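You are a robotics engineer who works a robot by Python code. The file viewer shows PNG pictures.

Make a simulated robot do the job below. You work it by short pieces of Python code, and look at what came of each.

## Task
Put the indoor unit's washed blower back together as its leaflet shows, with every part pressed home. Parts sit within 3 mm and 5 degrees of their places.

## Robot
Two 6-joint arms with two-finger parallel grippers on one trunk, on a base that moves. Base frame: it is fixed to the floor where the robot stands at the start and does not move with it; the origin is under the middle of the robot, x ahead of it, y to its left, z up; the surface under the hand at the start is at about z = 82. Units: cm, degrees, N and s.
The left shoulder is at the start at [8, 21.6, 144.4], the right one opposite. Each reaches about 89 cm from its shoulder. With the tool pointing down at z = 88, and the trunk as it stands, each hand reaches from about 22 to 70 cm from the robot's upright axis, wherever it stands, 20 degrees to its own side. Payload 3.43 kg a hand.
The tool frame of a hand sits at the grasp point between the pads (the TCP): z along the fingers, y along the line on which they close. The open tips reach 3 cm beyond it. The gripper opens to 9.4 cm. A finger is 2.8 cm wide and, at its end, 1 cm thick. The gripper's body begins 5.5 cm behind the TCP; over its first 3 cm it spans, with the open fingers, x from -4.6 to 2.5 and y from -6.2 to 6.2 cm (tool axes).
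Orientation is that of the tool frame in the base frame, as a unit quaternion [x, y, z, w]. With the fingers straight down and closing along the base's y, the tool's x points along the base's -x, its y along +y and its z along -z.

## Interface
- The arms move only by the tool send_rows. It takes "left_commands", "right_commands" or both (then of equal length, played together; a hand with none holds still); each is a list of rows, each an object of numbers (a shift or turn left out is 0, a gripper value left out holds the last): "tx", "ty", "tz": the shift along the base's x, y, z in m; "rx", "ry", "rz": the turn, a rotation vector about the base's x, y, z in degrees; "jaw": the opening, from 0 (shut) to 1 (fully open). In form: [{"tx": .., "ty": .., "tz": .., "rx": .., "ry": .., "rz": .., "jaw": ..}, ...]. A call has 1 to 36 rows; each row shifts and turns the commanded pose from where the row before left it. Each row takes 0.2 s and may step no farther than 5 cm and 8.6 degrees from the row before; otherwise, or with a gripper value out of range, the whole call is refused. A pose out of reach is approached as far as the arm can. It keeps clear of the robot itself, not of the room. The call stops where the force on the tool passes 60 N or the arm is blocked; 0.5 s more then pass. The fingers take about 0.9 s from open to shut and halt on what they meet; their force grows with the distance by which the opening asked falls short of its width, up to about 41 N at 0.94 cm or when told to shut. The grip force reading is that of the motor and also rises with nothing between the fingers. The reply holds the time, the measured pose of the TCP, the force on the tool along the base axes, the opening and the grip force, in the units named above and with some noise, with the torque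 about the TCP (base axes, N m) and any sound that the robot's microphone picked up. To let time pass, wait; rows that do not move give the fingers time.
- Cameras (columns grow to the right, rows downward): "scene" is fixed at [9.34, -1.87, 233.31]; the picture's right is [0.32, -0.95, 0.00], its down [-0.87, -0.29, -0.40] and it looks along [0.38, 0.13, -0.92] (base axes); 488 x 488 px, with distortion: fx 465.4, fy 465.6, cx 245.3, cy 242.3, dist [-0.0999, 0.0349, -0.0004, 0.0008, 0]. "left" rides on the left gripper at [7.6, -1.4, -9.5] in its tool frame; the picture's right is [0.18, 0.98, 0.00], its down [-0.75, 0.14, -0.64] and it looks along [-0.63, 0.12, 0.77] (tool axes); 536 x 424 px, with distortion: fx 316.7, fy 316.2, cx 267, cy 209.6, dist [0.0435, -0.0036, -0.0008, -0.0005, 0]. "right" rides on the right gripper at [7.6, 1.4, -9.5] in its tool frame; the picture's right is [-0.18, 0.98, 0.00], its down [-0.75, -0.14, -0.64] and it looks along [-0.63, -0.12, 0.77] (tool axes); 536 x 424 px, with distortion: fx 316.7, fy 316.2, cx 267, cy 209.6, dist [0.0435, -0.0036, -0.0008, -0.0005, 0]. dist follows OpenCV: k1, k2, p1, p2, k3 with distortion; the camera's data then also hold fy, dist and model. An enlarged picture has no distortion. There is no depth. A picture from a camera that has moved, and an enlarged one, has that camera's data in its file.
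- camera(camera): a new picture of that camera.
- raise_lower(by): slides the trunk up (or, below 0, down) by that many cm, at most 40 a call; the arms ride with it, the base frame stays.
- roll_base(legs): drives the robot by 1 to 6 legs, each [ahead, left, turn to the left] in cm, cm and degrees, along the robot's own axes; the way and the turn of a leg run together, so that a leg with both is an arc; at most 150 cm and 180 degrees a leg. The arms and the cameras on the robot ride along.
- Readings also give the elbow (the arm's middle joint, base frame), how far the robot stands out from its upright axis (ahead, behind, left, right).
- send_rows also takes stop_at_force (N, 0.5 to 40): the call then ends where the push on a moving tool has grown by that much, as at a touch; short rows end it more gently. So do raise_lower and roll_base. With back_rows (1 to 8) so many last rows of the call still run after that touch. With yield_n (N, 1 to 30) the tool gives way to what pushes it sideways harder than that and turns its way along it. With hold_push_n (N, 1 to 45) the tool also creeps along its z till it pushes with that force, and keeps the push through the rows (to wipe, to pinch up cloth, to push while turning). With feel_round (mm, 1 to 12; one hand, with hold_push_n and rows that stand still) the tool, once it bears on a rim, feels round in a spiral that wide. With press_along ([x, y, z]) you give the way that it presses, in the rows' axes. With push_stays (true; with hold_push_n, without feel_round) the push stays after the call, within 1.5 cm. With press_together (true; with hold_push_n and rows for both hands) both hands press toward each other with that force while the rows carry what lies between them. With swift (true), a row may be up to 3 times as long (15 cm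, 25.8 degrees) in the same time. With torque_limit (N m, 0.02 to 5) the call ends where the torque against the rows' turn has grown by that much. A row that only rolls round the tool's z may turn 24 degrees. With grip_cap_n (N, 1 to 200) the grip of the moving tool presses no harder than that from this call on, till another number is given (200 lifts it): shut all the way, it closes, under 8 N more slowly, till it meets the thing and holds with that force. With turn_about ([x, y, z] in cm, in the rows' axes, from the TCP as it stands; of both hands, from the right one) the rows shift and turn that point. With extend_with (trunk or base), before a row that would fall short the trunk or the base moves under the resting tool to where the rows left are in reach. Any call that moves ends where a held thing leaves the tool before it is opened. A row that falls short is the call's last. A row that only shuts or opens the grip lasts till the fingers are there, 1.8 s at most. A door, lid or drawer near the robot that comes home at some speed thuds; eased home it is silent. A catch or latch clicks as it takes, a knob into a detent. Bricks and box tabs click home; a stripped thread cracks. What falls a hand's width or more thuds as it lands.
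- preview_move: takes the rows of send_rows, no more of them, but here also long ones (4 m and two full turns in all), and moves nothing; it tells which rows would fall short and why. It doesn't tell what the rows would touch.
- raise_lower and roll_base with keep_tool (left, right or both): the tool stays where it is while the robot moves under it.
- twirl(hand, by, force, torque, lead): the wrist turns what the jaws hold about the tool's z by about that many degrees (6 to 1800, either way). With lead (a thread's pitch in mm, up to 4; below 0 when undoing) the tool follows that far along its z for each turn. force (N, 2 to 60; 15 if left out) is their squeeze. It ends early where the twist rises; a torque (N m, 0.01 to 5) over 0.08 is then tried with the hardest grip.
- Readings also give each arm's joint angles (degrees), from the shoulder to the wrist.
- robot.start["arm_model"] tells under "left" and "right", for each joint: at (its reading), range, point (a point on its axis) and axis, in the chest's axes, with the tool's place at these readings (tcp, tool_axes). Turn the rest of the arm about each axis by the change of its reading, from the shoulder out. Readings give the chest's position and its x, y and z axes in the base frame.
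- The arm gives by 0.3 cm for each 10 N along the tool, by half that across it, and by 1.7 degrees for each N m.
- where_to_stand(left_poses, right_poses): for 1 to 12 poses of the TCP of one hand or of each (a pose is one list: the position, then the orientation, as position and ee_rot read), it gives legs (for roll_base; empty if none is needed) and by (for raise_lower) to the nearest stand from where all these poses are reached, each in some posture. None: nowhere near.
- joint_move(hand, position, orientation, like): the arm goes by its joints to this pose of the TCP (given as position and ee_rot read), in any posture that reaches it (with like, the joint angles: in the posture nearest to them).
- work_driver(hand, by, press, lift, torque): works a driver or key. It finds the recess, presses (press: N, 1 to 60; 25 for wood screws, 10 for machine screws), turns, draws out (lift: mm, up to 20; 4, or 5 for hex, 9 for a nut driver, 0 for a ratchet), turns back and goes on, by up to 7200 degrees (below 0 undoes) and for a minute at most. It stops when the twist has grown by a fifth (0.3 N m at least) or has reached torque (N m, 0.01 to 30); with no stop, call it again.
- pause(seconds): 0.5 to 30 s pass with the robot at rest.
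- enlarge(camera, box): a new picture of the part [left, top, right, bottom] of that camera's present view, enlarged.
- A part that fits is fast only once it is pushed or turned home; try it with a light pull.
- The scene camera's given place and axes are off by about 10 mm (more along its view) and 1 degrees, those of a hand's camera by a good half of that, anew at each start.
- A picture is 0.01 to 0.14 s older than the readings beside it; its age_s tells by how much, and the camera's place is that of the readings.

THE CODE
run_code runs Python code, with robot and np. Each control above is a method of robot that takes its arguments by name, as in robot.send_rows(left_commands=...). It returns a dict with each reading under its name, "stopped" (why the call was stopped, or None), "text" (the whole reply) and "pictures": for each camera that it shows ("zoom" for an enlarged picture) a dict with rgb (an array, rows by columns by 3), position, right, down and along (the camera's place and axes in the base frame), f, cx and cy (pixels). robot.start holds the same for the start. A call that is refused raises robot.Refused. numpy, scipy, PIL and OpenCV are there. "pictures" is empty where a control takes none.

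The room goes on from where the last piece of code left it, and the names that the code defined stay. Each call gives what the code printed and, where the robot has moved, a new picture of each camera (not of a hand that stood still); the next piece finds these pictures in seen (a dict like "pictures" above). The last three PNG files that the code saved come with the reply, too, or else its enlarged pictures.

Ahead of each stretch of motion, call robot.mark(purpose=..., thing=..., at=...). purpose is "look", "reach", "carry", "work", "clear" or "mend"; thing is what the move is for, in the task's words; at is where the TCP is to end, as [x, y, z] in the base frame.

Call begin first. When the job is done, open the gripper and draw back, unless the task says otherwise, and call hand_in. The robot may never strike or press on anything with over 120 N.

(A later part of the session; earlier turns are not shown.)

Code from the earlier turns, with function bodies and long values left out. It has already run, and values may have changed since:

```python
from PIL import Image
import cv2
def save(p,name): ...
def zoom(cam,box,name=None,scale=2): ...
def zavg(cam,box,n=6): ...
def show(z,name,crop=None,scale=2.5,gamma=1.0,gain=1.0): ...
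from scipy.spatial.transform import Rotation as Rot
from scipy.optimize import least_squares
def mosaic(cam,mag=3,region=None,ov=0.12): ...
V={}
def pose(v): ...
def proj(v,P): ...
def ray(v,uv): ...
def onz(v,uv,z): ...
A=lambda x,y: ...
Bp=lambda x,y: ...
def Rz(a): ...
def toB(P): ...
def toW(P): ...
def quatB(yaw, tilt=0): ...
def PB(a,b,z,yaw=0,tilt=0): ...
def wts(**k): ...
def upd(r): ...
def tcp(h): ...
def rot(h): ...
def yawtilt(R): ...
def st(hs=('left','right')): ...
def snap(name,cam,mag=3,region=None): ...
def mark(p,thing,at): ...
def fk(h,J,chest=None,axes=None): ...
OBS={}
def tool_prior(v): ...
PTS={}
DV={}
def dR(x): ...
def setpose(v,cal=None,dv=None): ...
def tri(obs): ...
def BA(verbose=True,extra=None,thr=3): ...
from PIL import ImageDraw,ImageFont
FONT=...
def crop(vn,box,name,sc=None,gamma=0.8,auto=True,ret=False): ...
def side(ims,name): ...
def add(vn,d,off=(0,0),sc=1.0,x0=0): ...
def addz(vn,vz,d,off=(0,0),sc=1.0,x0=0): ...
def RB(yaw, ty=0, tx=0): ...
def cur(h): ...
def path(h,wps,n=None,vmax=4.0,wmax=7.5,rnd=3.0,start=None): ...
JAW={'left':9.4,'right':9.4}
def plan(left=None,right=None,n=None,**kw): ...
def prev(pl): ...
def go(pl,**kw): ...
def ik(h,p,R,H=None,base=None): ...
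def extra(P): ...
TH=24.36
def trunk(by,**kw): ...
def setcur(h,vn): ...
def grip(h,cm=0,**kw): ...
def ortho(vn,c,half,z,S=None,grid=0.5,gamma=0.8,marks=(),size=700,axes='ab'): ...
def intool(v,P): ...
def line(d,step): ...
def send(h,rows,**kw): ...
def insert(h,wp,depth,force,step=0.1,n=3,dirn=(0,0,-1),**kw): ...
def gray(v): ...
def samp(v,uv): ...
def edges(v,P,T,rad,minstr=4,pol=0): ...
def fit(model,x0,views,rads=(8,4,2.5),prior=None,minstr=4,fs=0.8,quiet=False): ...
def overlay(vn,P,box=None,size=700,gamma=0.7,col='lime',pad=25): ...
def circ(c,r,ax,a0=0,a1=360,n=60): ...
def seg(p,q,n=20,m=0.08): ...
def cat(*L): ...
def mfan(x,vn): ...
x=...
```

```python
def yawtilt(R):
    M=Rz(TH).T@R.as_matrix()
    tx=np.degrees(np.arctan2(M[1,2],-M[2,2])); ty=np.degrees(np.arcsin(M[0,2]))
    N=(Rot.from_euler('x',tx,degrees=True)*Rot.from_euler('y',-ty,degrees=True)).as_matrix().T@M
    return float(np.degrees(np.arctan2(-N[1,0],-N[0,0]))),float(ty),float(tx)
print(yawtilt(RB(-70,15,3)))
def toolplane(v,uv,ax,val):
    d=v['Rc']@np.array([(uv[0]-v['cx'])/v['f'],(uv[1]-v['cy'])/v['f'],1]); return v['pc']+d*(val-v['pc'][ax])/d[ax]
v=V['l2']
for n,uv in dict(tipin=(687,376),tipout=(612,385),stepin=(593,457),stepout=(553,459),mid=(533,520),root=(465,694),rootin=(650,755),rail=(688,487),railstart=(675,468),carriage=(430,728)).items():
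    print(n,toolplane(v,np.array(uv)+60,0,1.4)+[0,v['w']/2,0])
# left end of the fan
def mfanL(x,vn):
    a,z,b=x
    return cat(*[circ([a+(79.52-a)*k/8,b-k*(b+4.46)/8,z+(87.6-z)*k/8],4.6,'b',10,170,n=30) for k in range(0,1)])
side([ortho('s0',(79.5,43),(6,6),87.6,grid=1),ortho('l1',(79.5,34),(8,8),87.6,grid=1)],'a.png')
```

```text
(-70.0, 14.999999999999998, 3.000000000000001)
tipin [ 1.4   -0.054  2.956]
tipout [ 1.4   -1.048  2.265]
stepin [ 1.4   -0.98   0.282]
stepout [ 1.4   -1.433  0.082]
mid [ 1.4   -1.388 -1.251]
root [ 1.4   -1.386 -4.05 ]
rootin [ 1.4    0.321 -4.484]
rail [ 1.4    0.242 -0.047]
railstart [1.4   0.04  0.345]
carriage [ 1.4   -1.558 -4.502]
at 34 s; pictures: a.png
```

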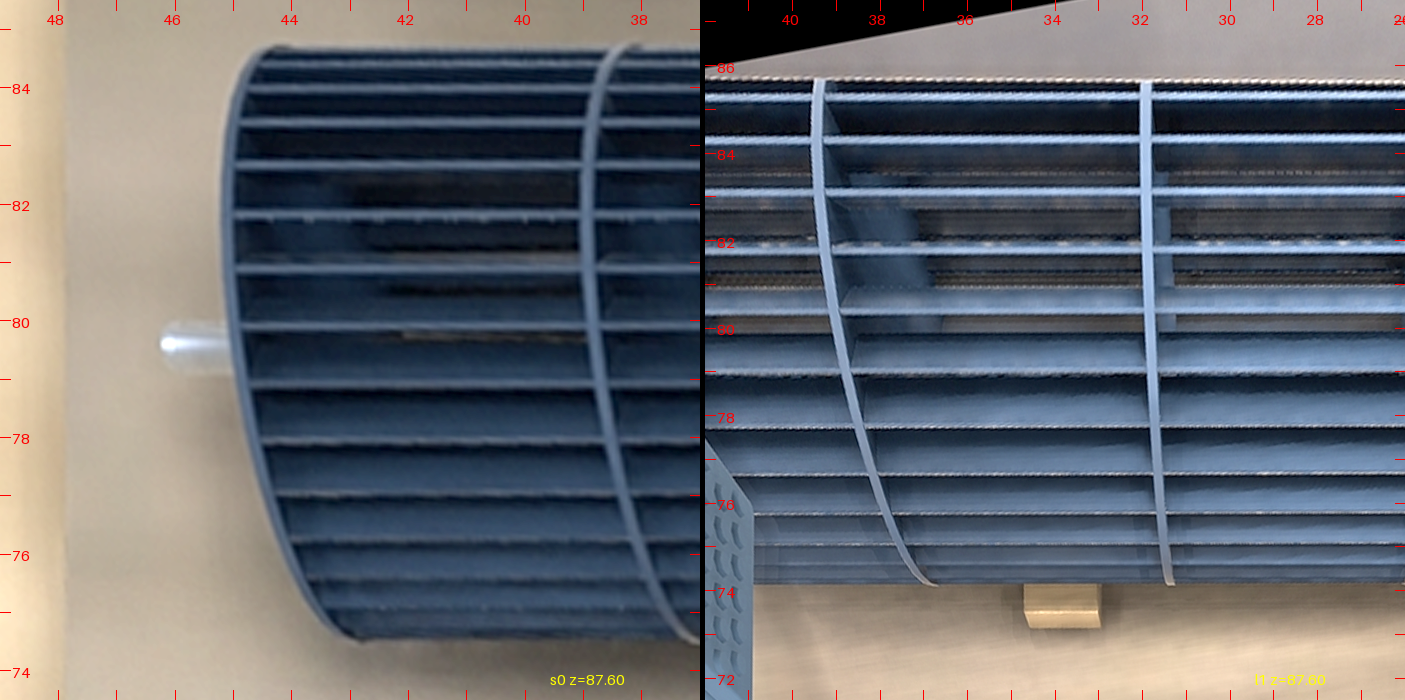

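```python
def release(h,cm,up=0.0,dirn=(0,0,1)):
    rows=(line(np.array(dirn)*up,1.0) if up else [])+[dict(jaw=float(cm/9.4))]
    JAW[h]=cm
    return rows
def relgo(h,cm,up,wps,other=None,dirn=(0,0,1),**kw):
    pre=release(h,cm,up,dirn); pl=plan(**{h:wps},**({} if other is None else other),**kw)
    pl={k:((pre if k==h else [{}]*len(pre))+v[0],v[1]) for k,v in pl.items()}
    return pl
pl=relgo('left',3.2,0.35,[dict(d=[0,0,5.6],jaw=4,r=2.5),dict(p=[76,19.5,98.5],yaw=-85,ty=8,tx=0,jaw=9.4,r=2),dict(p=[78.38,19.5,95.8],yaw=-90)])
r=prev(pl)
if 'short' not in r['text']:
    mark('reach','fan',[78.38,19.5,95.8]); go(pl); snap('l10','left'); Image.fromarray(V['l10']['rgb'][60:900,60:1660]).save('a.png')
```

```text
preview 20 rows: every row is in reach
t 38.8 stopped None H 144.16 base [22.04, -0.65, 24.0]
  left [78.492 19.479 95.82 ] yaw,tilt [-90.155   8.106  -0.102] w 9.22 g 0.0 F [-0.4  0.1  0. ] M [ 0.01 -0.03 -0.02] J [9.2, 20.9, 0.0, 83.9, 1.3, -96.8, -98.5]
  >> left joints allow a turn about the tool's z of: [70.0, -270.0]
l10 cam in tool [ 7.768 -1.355 -9.456]
at 39 s; pictures: scene, left, a.png
```

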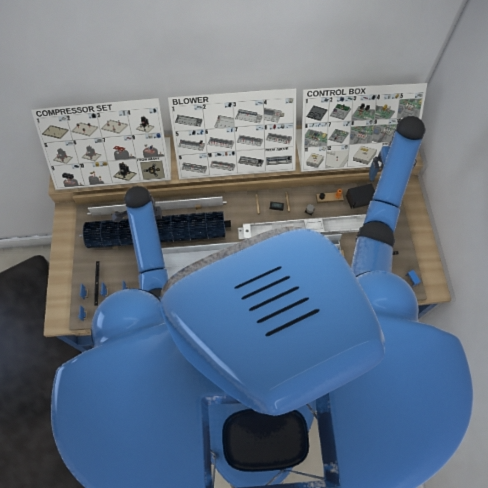

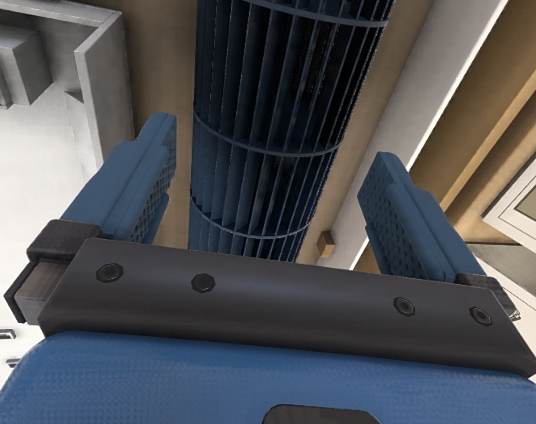

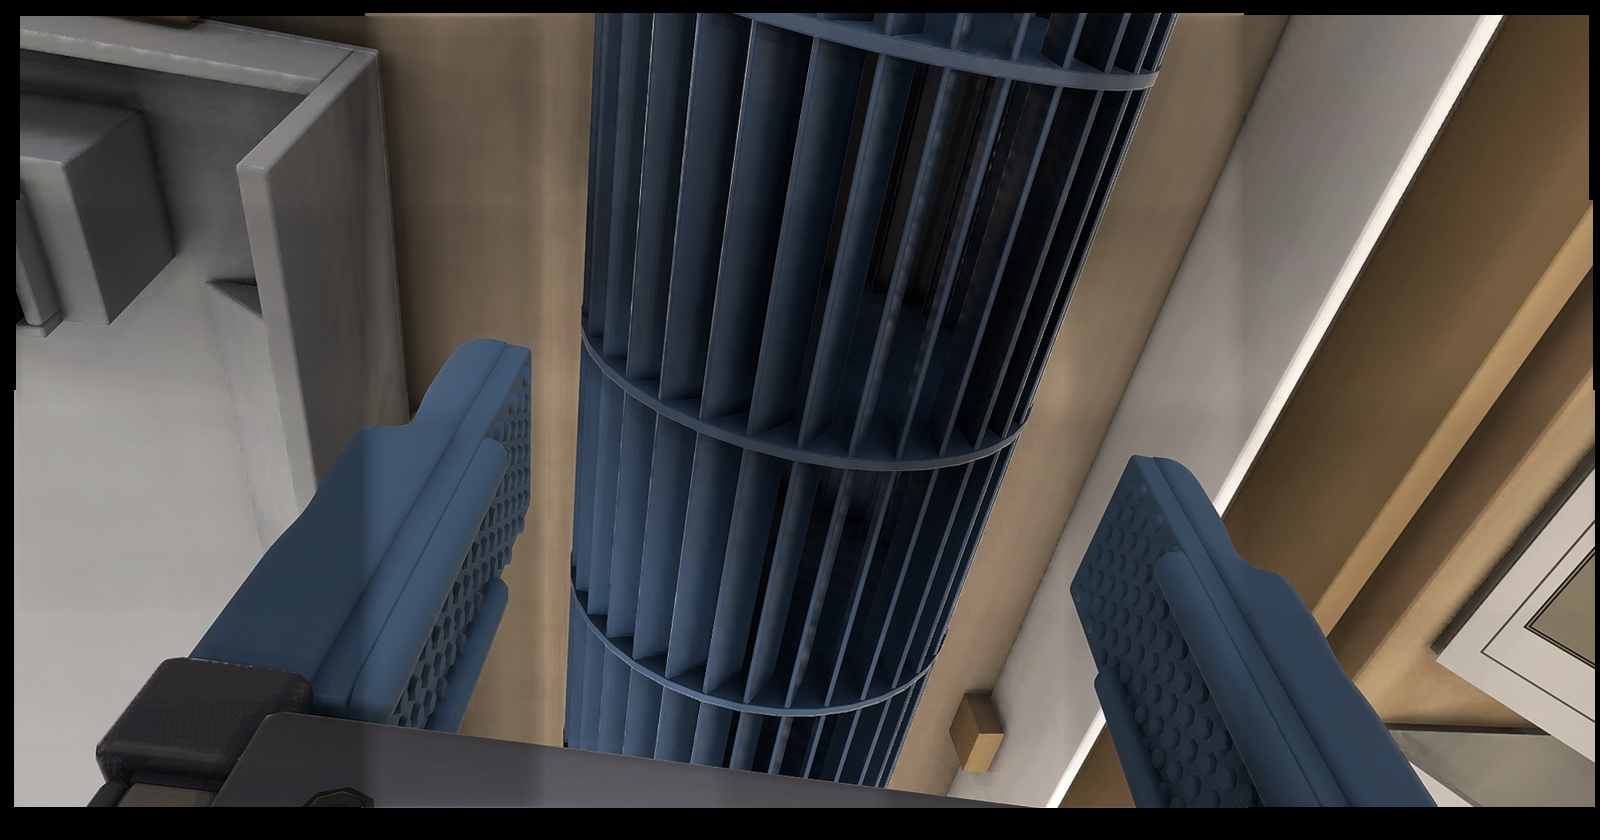

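```python
add('l10',dict(wallTLb=(265,169),pedBL=(64,162),rampBL=(206,281)),(60,60)); OBS.pop(('l10','rampBL'))
def mrings(bs,a0=25,a1=155):
    def m(x,vn):
        a,z,b,yaw,pit=x; L=[]
        for k in bs:
            for t in (-0.1,0.1):
                L.append(circ([a-np.radians(yaw)*k,b+k+t,z+np.radians(pit)*k],4.6,'b',a0,a1,n=50))
        return cat(*L)
    return m
m=mrings([6,0,-6])
x=fit(m,[79.53,87.6,19.54,0,0],['l10'],(8,5,3,2),prior=[.3,.1,.3,.3,.2])
v=V['l10']; print(toB(v['Tp']),yawtilt(Rot.from_matrix(v['TR'])),intool(v,toW([x[0],x[2],x[1]])))
overlay('l10',m(x,0)[0],size=1100).save('a.png')
```

```text
fit [79.528 87.502 19.44   0.006 -0.138] n {'l10': 268} med 0.25
[78.507 19.512 95.818] (-90.13323737807615, 8.127723779577101, -0.10801829073518282) [-0.057 -0.165  8.377]
at 39 s; pictures: a.png
```

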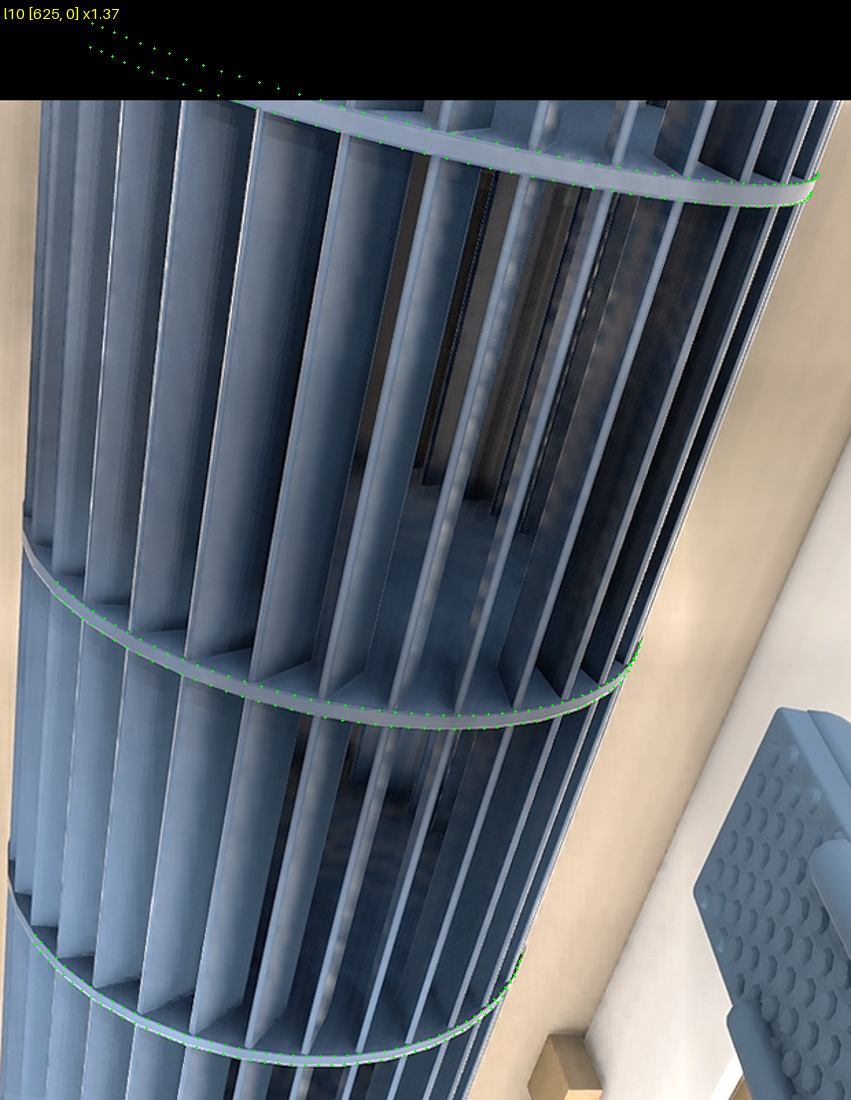

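```python
setcur('left','l10')
C0=np.array([x[0],x[2],x[1]]); zt=np.array([np.sin(np.radians(8)),0,-np.cos(np.radians(8))])
tg=C0-zt*4.6
pl=plan(left=[dict(p=tg,yaw=-90,ty=8,tx=0)])
for row in pl['left'][0]: row['jaw']=1.0
mark('reach','fan',C0-zt*1.8); go(pl)
snap('l11','left'); v=V['l11']; setpose(v)
x=fit(m,[79.53,87.5,19.44,0,0],['l11'],(8,5,3,2),prior=[.3,.1,.3,.3,.2]); print(intool(v,toW([x[0],x[2],x[1]])),yawtilt(Rot.from_matrix(v['TR'])))
```

```text
t 39.8 stopped None H 144.16 base [22.04, -0.65, 24.0]
  left [79.082 19.398 91.98 ] yaw,tilt [-90.155   8.106  -0.102] w 9.22 g 0.0 F [-0.9 -0.1  0.3] M [ 0.03  0.01 -0.03] J [9.0, 21.0, 0.0, 76.8, 1.3, -89.8, -98.4]
  >> left joints allow a turn about the tool's z of: [70.0, -270.0]
l11 cam in tool [ 7.573 -1.602 -9.663]
fit [79.643 87.51  19.474  0.104  0.01 ] n {'l11': 185} med 0.36
[ 0.095 -0.036  4.543] (-90.12214981796598, 8.077679262399716, -0.1626753149585298)
at 40 s; pictures: scene, left, 363_zoom.png, 364_zoom.png, 365_zoom.png
```

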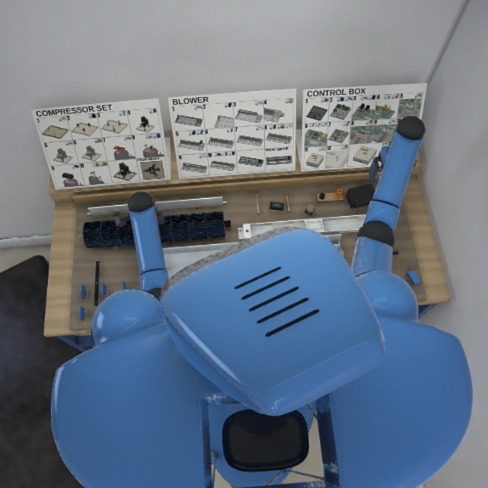

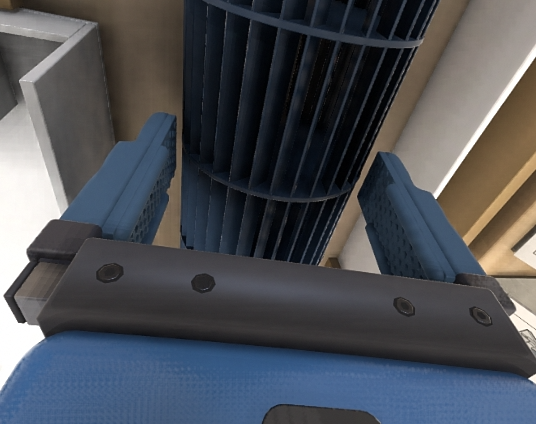

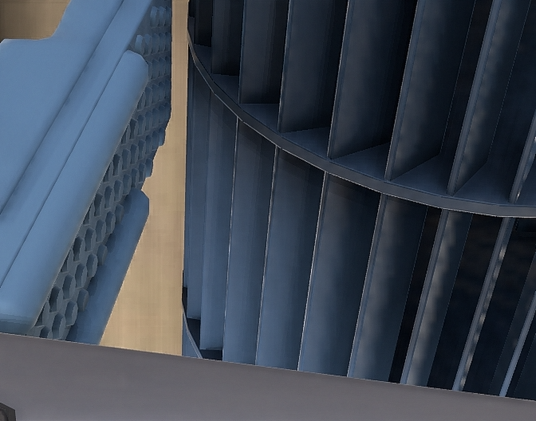

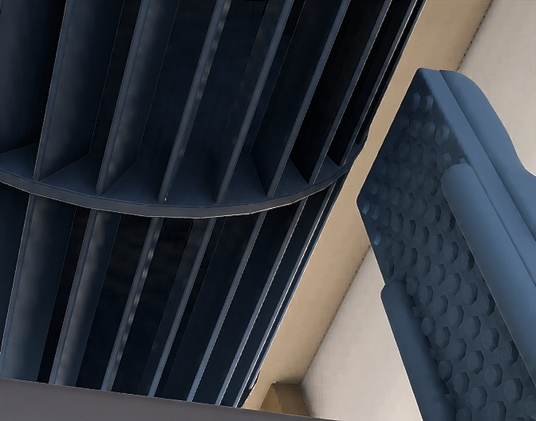

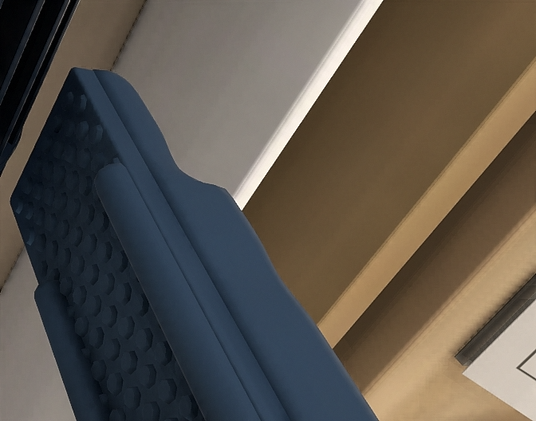

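```python
r=send('left',[dict(jaw=8.85/9.4),dict(jaw=1.0)])
```

```text
t 40.8 stopped None H 144.15 base [22.04, -0.65, 24.0]
  left [79.016 19.373 92.01 ] yaw,tilt [-90.049   7.479   0.042] w 9.41 g 0.0 F [ 0.   0.3 -0.1] M [-0.04 -0.    0.  ] J [8.9, 21.5, 0.0, 76.1, 1.1, -90.1, -98.3]
  >> left joints allow a turn about the tool's z of: [70.0, -270.0]
at 41 s; pictures: scene
```

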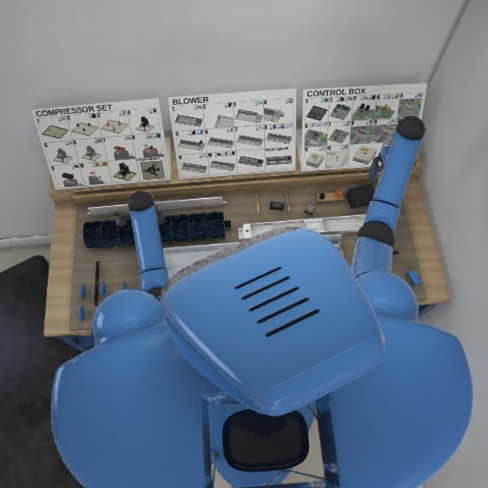

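```python
def blank():
    pass
snap('l12','left',3,[150,0,450,270]); v=V['l12']; setpose(v)
x=fit(m,[79.55,87.5,19.44,0,0],['l12'],(8,5,3,2),prior=[.3,.1,.3,.3,.2]); ct=intool(v,toW([x[0],x[2],x[1]])); print(ct,yawtilt(Rot.from_matrix(v['TR'])))
overlay('l12',m(x,0)[0],size=600).save('a.png')
if abs(ct[1])<0.25:
    d1=toB(v['TR']@np.array([0,ct[1],0.6])); d2=toB(v['TR']@np.array([0,0,ct[2]-0.6-1.8]))
    r=send('left',line(d1,0.3)+line(d2,0.35)+[{}],stop_at_force=8)
    if r['stopped'] is None: grip('left',0)
```

```text
l12 cam in tool [ 7.605 -1.476 -9.345]
fit [79.549 87.527 19.481  0.179  0.106] n {'l12': 181} med 0.36
[ 0.111 -0.048  4.49 ] (-90.07248380422804, 7.520763542757219, -0.024574231735085675)
t 43.0 stopped None H 144.16 base [22.04, -0.65, 24.0]
  left [79.231 19.485 89.68 ] yaw,tilt [-90.056   7.953  -0.061] w 9.41 g 0.0 F [ 2.  -0.6  2.1] M [-0.03 -0.27  0.04] J [9.0, 21.8, 0.0, 71.1, 1.2, -85.1, -98.4]
  >> left joints allow a turn about the tool's z of: [70.0, -270.0]
t 44.3 stopped None H 144.16 base [22.04, -0.65, 24.0]
  left [79.262 19.481 89.42 ] yaw,tilt [-89.898   7.697  -0.078] w 9.12 g 41.1 F [1.9 0.1 0.8] M [-0.05 -0.01  0.  ] J [9.0, 21.8, 0.0, 71.0, 1.2, -85.0, -98.4]
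  >> left joints allow a turn about the tool's z of: [70.0, -270.0]
at 44 s; pictures: scene, left, a.png
```

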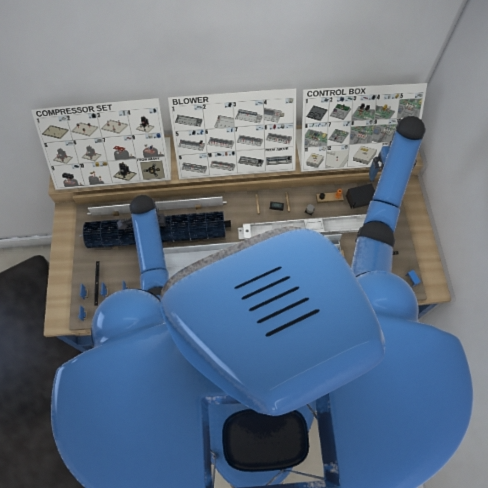

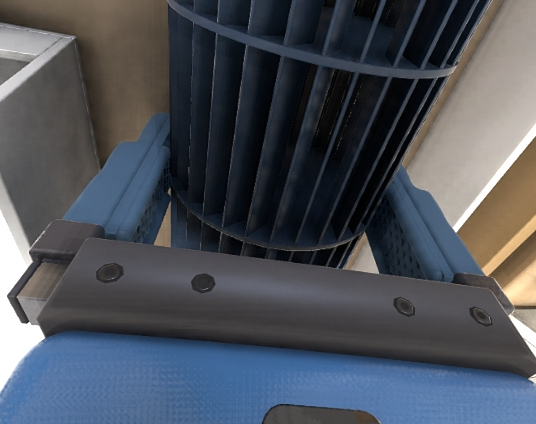

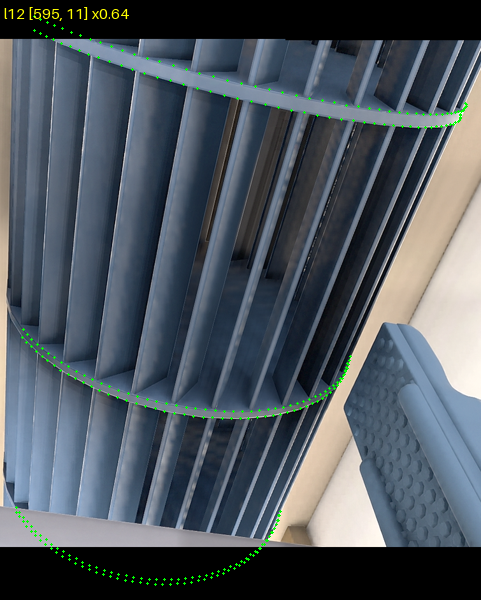

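```python
snap('l13','left',3,[150,0,450,270]); v=V['l13']; setpose(v)
m2=mrings([6,0]); x13=fit(m2,[79.55,87.55,19.48,0,0],['l13'],(8,5,3,2),prior=[.3,.1,.3,.3,.2]); print(intool(v,toW([x13[0],x13[2],x13[1]])),yawtilt(Rot.from_matrix(v['TR'])))
mark('carry','fan',[63.6,-6.46,90.5])
go(plan(left=[dict(d=[0,0,3])],n=5))
snap('l14','left',3,[150,0,450,270]); v=V['l14']; setpose(v)
x14=fit(m2,x13+[0,2.9,0,0,0],['l14'],(14,8,5,3,2),prior=[.3,.3,.3,.5,.5]); print(intool(v,toW([x14[0],x14[2],x14[1]])),yawtilt(Rot.from_matrix(v['TR'])))
side([overlay('l13',m2(x13,0)[0],size=700),overlay('l14',m2(x14,0)[0],size=700)],'a.png')
```

```text
l13 cam in tool [ 7.48  -1.466 -9.383]
fit [79.527 87.549 19.511  0.449  0.329] n {'l13': 167} med 0.29
[0.059 0.016 1.871] (-90.04478114012223, 7.8439977059640675, -0.1041605794983872)
t 45.9 stopped None H 144.15 base [22.04, -0.65, 24.0]
  left [79.164 19.46  92.49 ] yaw,tilt [-89.898   7.697  -0.078] w 9.12 g 41.0 F [ 0.3  0.1 -4.1] M [-0.    0.02  0.01] J [9.0, 21.6, 0.0, 76.6, 1.2, -90.5, -98.3]
  >> left joints allow a turn about the tool's z of: [70.0, -270.0]
l14 cam in tool [ 7.57  -1.491 -9.225]
fit [79.416 90.589 19.509  0.478  0.353] n {'l14': 170} med 0.34
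[0.059 0.012 1.867] (-90.02511094864451, 7.698421491869512, -0.08495480411354522)
at 46 s; pictures: scene, left, a.png
```

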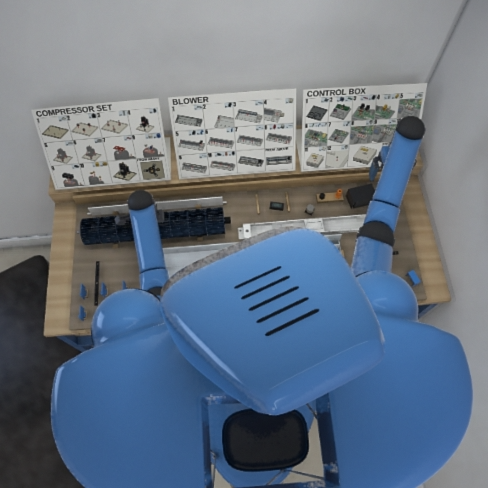

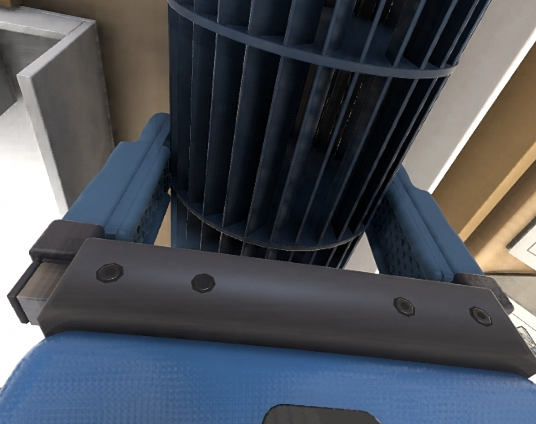

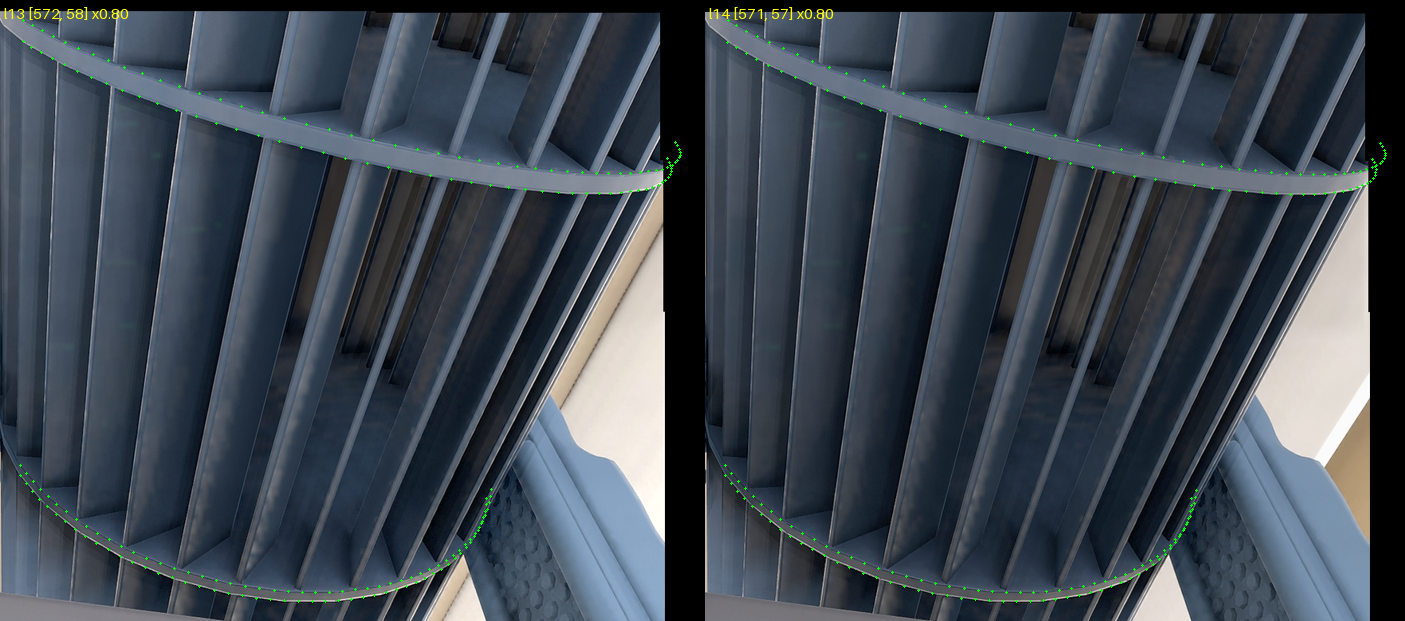

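```python
V['s14']=mosaic('scene',6,[70,205,240,255]); V['s14']['name']='s14'
side([ortho('s14',(79.5,45),(3,3),90.6,size=480),ortho('s14',(79.5,-5.5),(3,3),90.6,size=480),ortho('s0',(79.5,-5.5),(3,3),87.6,size=480)],'a.png')
```

```text
at 46 s; pictures: a.png
```

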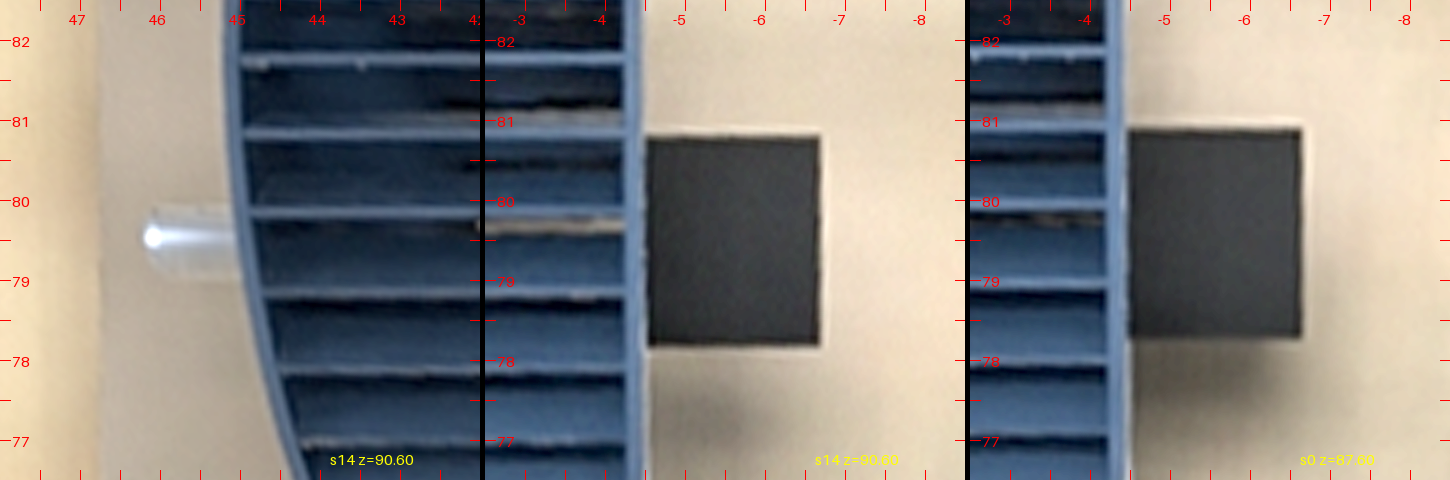

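```python
def vproj(h,p,R,P):
    v=V['l0' if h=='left' else 'r0']; setpose(v); TR=R.as_matrix()
    return proj(dict(R=TR@v['Rc'],p=toW(p)+TR@v['pc'],R0=0,p0=0,f=v['f'],cx=v['cx'],cy=v['cy']),toW(P)).round()
for p in ([68,-44,98.5],[66,-42,98],[68,-41,98.5]):
    print(p,vproj('right',p,RB(0),[[63.9,-31.5,89],[63.9,-32.7,92.3],[63.9,-42,85]]),ik('right',p,RB(0)))
pl=plan(left=[dict(d=[-0.5,0,6.3],r=3),dict(p=[63.61,-6.52,98.6],r=2.5),dict(p=[63.61,-6.52,94.15],yaw=-90,ty=8,tx=0)],right=[dict(p=[72,-47,99.5],r=5),dict(p=[68,-43,98.3],yaw=0,ty=0,tx=0)],vmax=3.2)
r=prev(pl)
if 'short' not in r['text']:
    go(pl); snap('r15','right'); snap('l15','left'); V['s15']=mosaic('scene',6,[125,235,200,300]); V['s15']['name']='s15'
    Image.fromarray(V['r15']['rgb'][60:1060,60:1660]).save('a.png'); Image.fromarray(V['l15']['rgb'][60:900,60:1660]).save('b.png')
```

```text
[68, -44, 98.5] [[1522.   37.]
 [1559.   86.]
 [ 869.  123.]] [ -17.6   13.   100.7 -113.6   18.2   49.2]
[66, -42, 98] [[1382.  204.]
 [1393.  278.]
 [ 794.  252.]] [ -15.8    9.   105.1 -114.    16.3   47.4]
[68, -41, 98.5] [[1326.   76.]
 [1327.  132.]
 [ 727.  153.]] [ -13.7   11.7  102.4 -114.1   14.2   48.5]
preview 17 rows: every row is in reach
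t 49.8 stopped None H 144.15 base [22.04, -0.65, 24.0]
  left [63.583 -6.516 94.04 ] yaw,tilt [-89.887   7.731   0.081] w 9.12 g 41.1 F [-0.2 -0.4 -4. ] M [0.01 0.02 0.01] J [-29.4, 4.1, 0.0, 103.4, -4.1, -100.8, -60.9]
  right [ 67.782 -42.798  98.43 ] yaw,tilt [-0.01  0.    0.  ] w 9.41 g 0.0 F [0.1 0.7 0.1] M [0.03 0.01 0.03] J [16.0, 12.2, 0.0, 101.4, -0.1, -113.5, -16.6]
  >> left joints allow a turn about the tool's z of: [110.0, -230.0]
  >> right joints allow a turn about the tool's z of: [180.0, -150.0]
r15 cam in tool [ 7.616  1.46  -9.38 ]
l15 cam in tool [ 7.681 -1.429 -9.419]
at 50 s; pictures: scene, right, left, a.png, b.png
```

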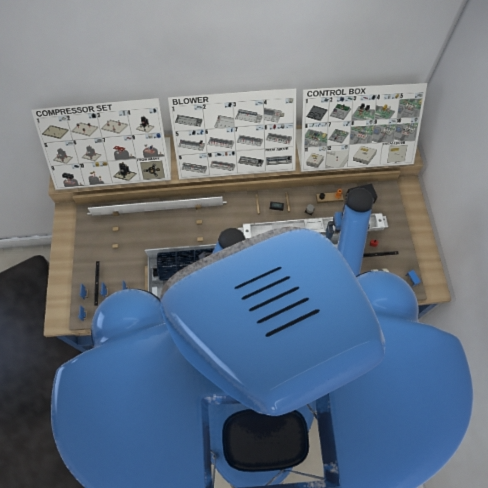

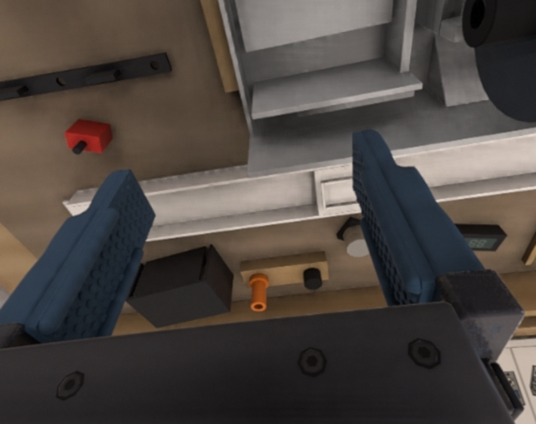

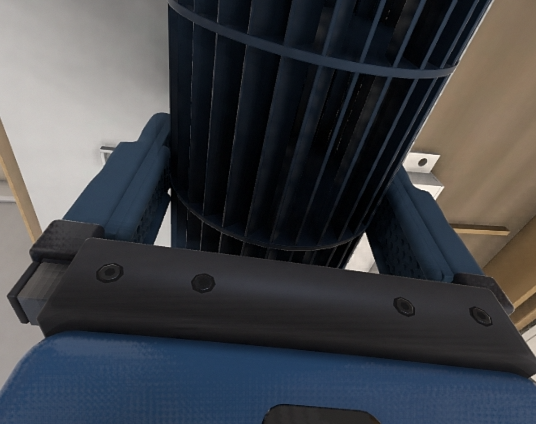

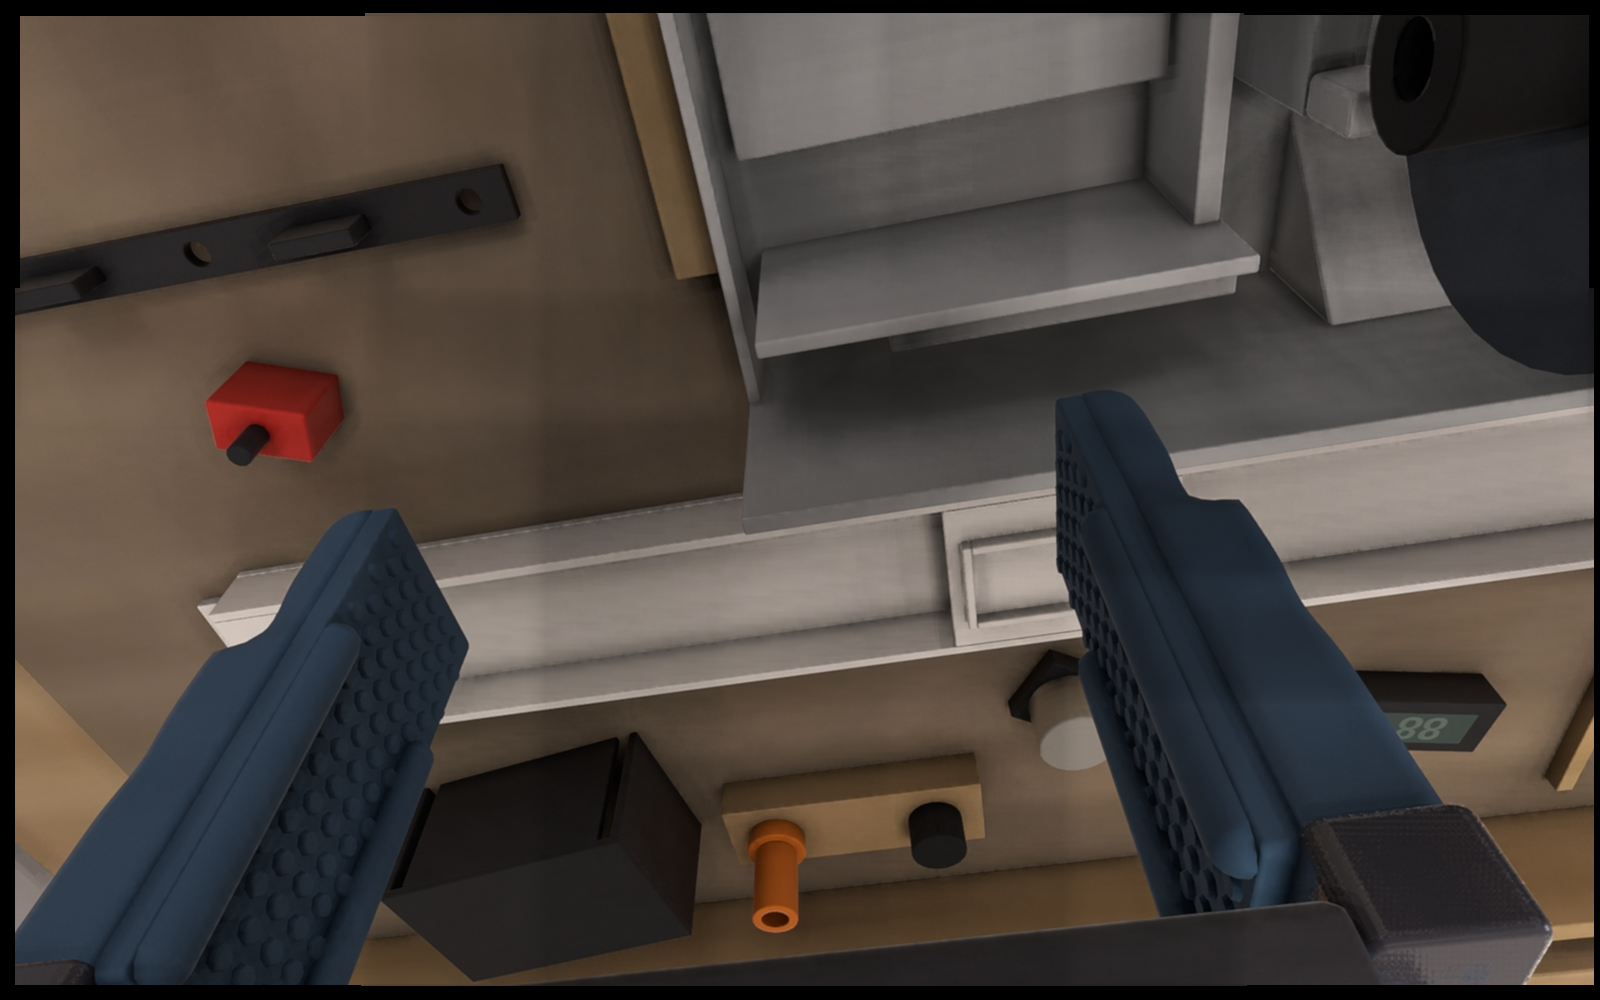

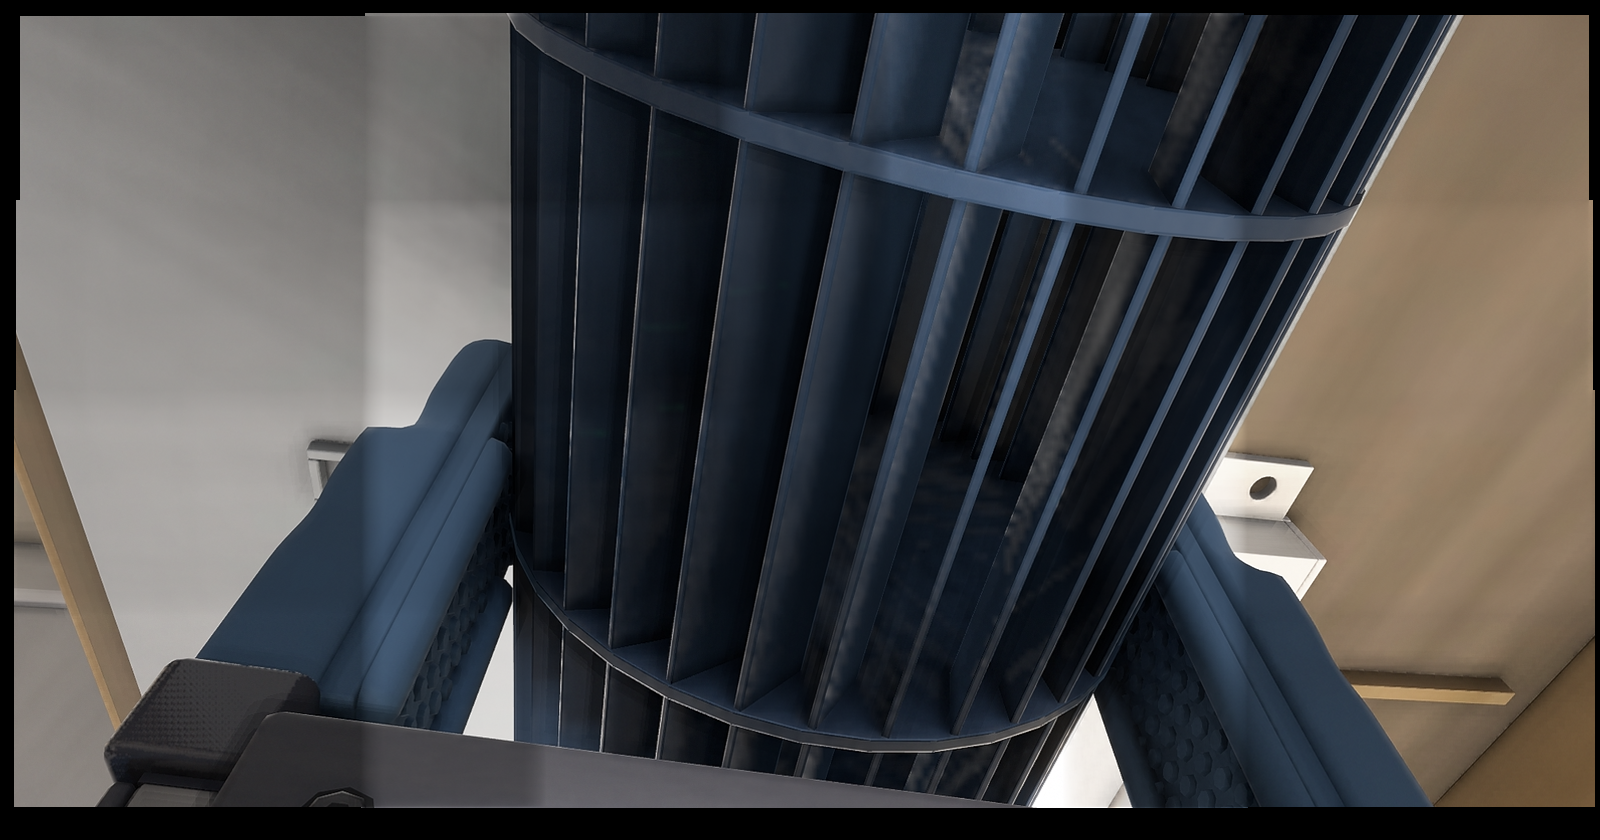

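```python
add('r15',dict(l2h1=(468,201),l2h2=(197,253),wallTRb=(744,533),mwBRf=(755,346),mwBRb=(758,358),mwBLf=(1259,257),stopBR=(1196,223),stopBL=(1219,220),barBR=(740,160),rampTR=(1333,324),spoutTop=(775,918),covFR=(384,895),covFL=(612,840),covBR=(473,981),covBL=(691,934),blkBL=(985,836),dispBL=(1474,750),swTop=(240,453)),(60,60))
add('l15',dict(panLe=(1263,488),panLeB=(1314,467),panLcB=(1326,560)),(60,60))
names=BA(False,extra); print(DV['r15'],DV['l15'])
def mhub(x,vn):
    a,z,b=x
    return cat(circ([a,b+2.2,z],4.6,'b',n=160),circ([a,b,z],1.19,'b',n=50),circ([a,b,z],0.505,'b',n=30))
xh=fit(mhub,[63.85,92.2,-32.66],['r15'],(14,8,4,2),prior=[.3,.2,.3],minstr=2.5)
side([overlay('r15',mhub(xh,0)[0],box=[1250,60,1660,470]),ortho('s15',(63.9,19),(3.5,3.5),92.2)],'a.png')
print(toB(V['l15']['Tp']),yawtilt(Rot.from_matrix(V['l15']['TR'])))
for k in ('forkB','forkF','stopBL','stopBR','barBR','mwBLf','mwFRb','mwBRf','pedBR','rampTL','rampTR'): print(k,toB(PTS[k]))
```

```text
left [ 0.23  -0.45  -0.747  0.087 -0.241 -0.232] +- [0.05 0.04 0.11 0.11 0.14 0.07]
right [ 0.251  0.941  0.76  -0.249 -0.49  -0.455] +- [0.04 0.03 0.11 0.08 0.09 0.06]
scene [ 0.366 -0.546 -0.877  0.319 -0.145  0.738] +- [0.32 0.32 0.22 0.11 0.12 0.05]
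finger [1.382 0.056 2.992] cost 78.21008093283234 278
  res r0 stepTop [-3.1 -0.6]
  res r15 covFR [-3.   3.6]
  res r15 covFL [3.4 0.2]
  res r2 covFL [-2.1 -3.3]
  res s0 blkFL [0.3 3.2]
  res s1 pedBR [ 1.7 -1.4]
[ 0.057  0.01   0.003 -0.016 -0.033  0.041] [ 0.018  0.03   0.016  0.007 -0.008  0.007]
fit [ 63.961  92.093 -32.503] n {'r15': 77} med 0.43
[63.615 -6.478 94.044] (-89.85460502161706, 7.838952235573766, 0.11588755006327824)
forkB [ 65.433 -31.504  89.283]
forkF [ 62.263 -31.549  89.07 ]
stopBL [ 67.561 -33.097  87.121]
stopBR [ 67.543 -33.548  87.119]
barBR [ 65.208 -42.607  85.119]
mwBLf [ 67.654 -32.996  89.064]
mwFRb [ 59.869 -42.68   89.067]
mwBRf [ 67.658 -42.657  89.064]
pedBR [66.349 17.93  86.93 ]
rampTL [70.318 17.488 86.961]
rampTR [ 70.316 -30.379  87.001]
at 50 s; pictures: a.png
```

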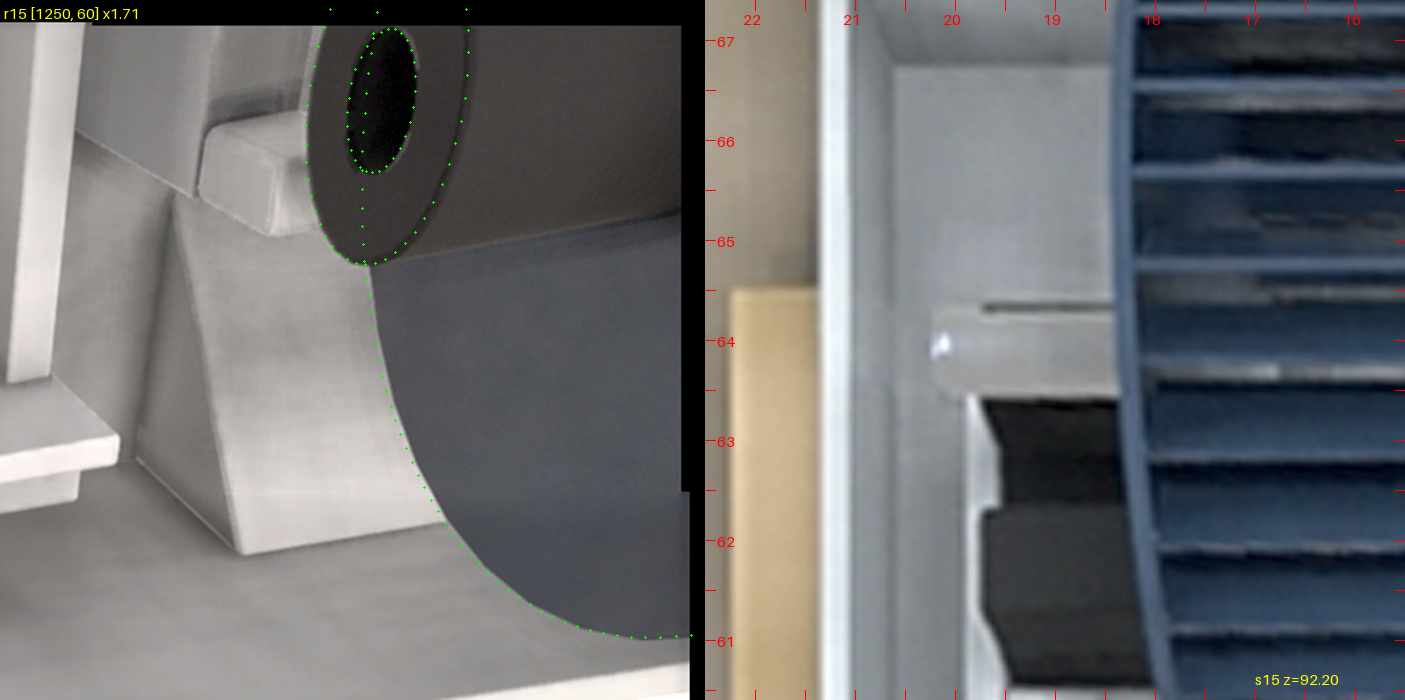

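```python
setcur('left','l15'); p,R=cur('left'); y_,ty_,tx_=yawtilt(R)
mark('carry','fan',[63.53,-6.56,90.6])
r=insert('left',dict(p=p+[-0.085,-0.08,-2.0],yaw=y_-0.15),2.0,8,step=0.2,n=5)
snap('r16','right',3,[350,0,536,150]); V['s16']=mosaic('scene',6,[125,235,200,300]); V['s16']['name']='s16'
DV['r16']=DV['r15']; V['r16']['pri']=V['r15']['pri']
zz=toB(tcp('left'))[2]-1.87
xh=fit(mhub,[63.85,zz,-32.6],['r16'],(14,8,4,2),prior=[.3,.3,.3],minstr=2.5)
side([overlay('r16',mhub(xh,0)[0],box=[1150,60,1660,470]),ortho('s16',(63.9,19),(3.5,3.5),zz)],'a.png')
```

```text
t 53.3 stopped stopped in row 15 (left hand): the force on the tool changed by as much as was asked; the commanded pose now lies on the row's line, as far along as the tool got H 144.14 base [22.04, -0.65, 24.0]
  left [63.542 -6.607 90.57 ] yaw,tilt [-90.051   8.049   0.001] w 9.12 g 40.8 F [-0.1 -0.3 -1.9] M [-0.34  0.01 -0.02] J [-29.6, 3.3, 0.0, 98.2, -4.0, -94.4, -60.5]
  >> left joints allow a turn about the tool's z of: [110.0, -230.0]
  >> stopped in row 15 (left hand): the force on the tool changed by as much as was asked; the commanded pose now lies on the row's line, as far along as the tool got
r16 cam in tool [ 7.643  1.468 -9.384]
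fit [ 63.741  88.886 -32.731] n {'r16': 87} med 0.47
at 53 s; pictures: scene, left, a.png
```

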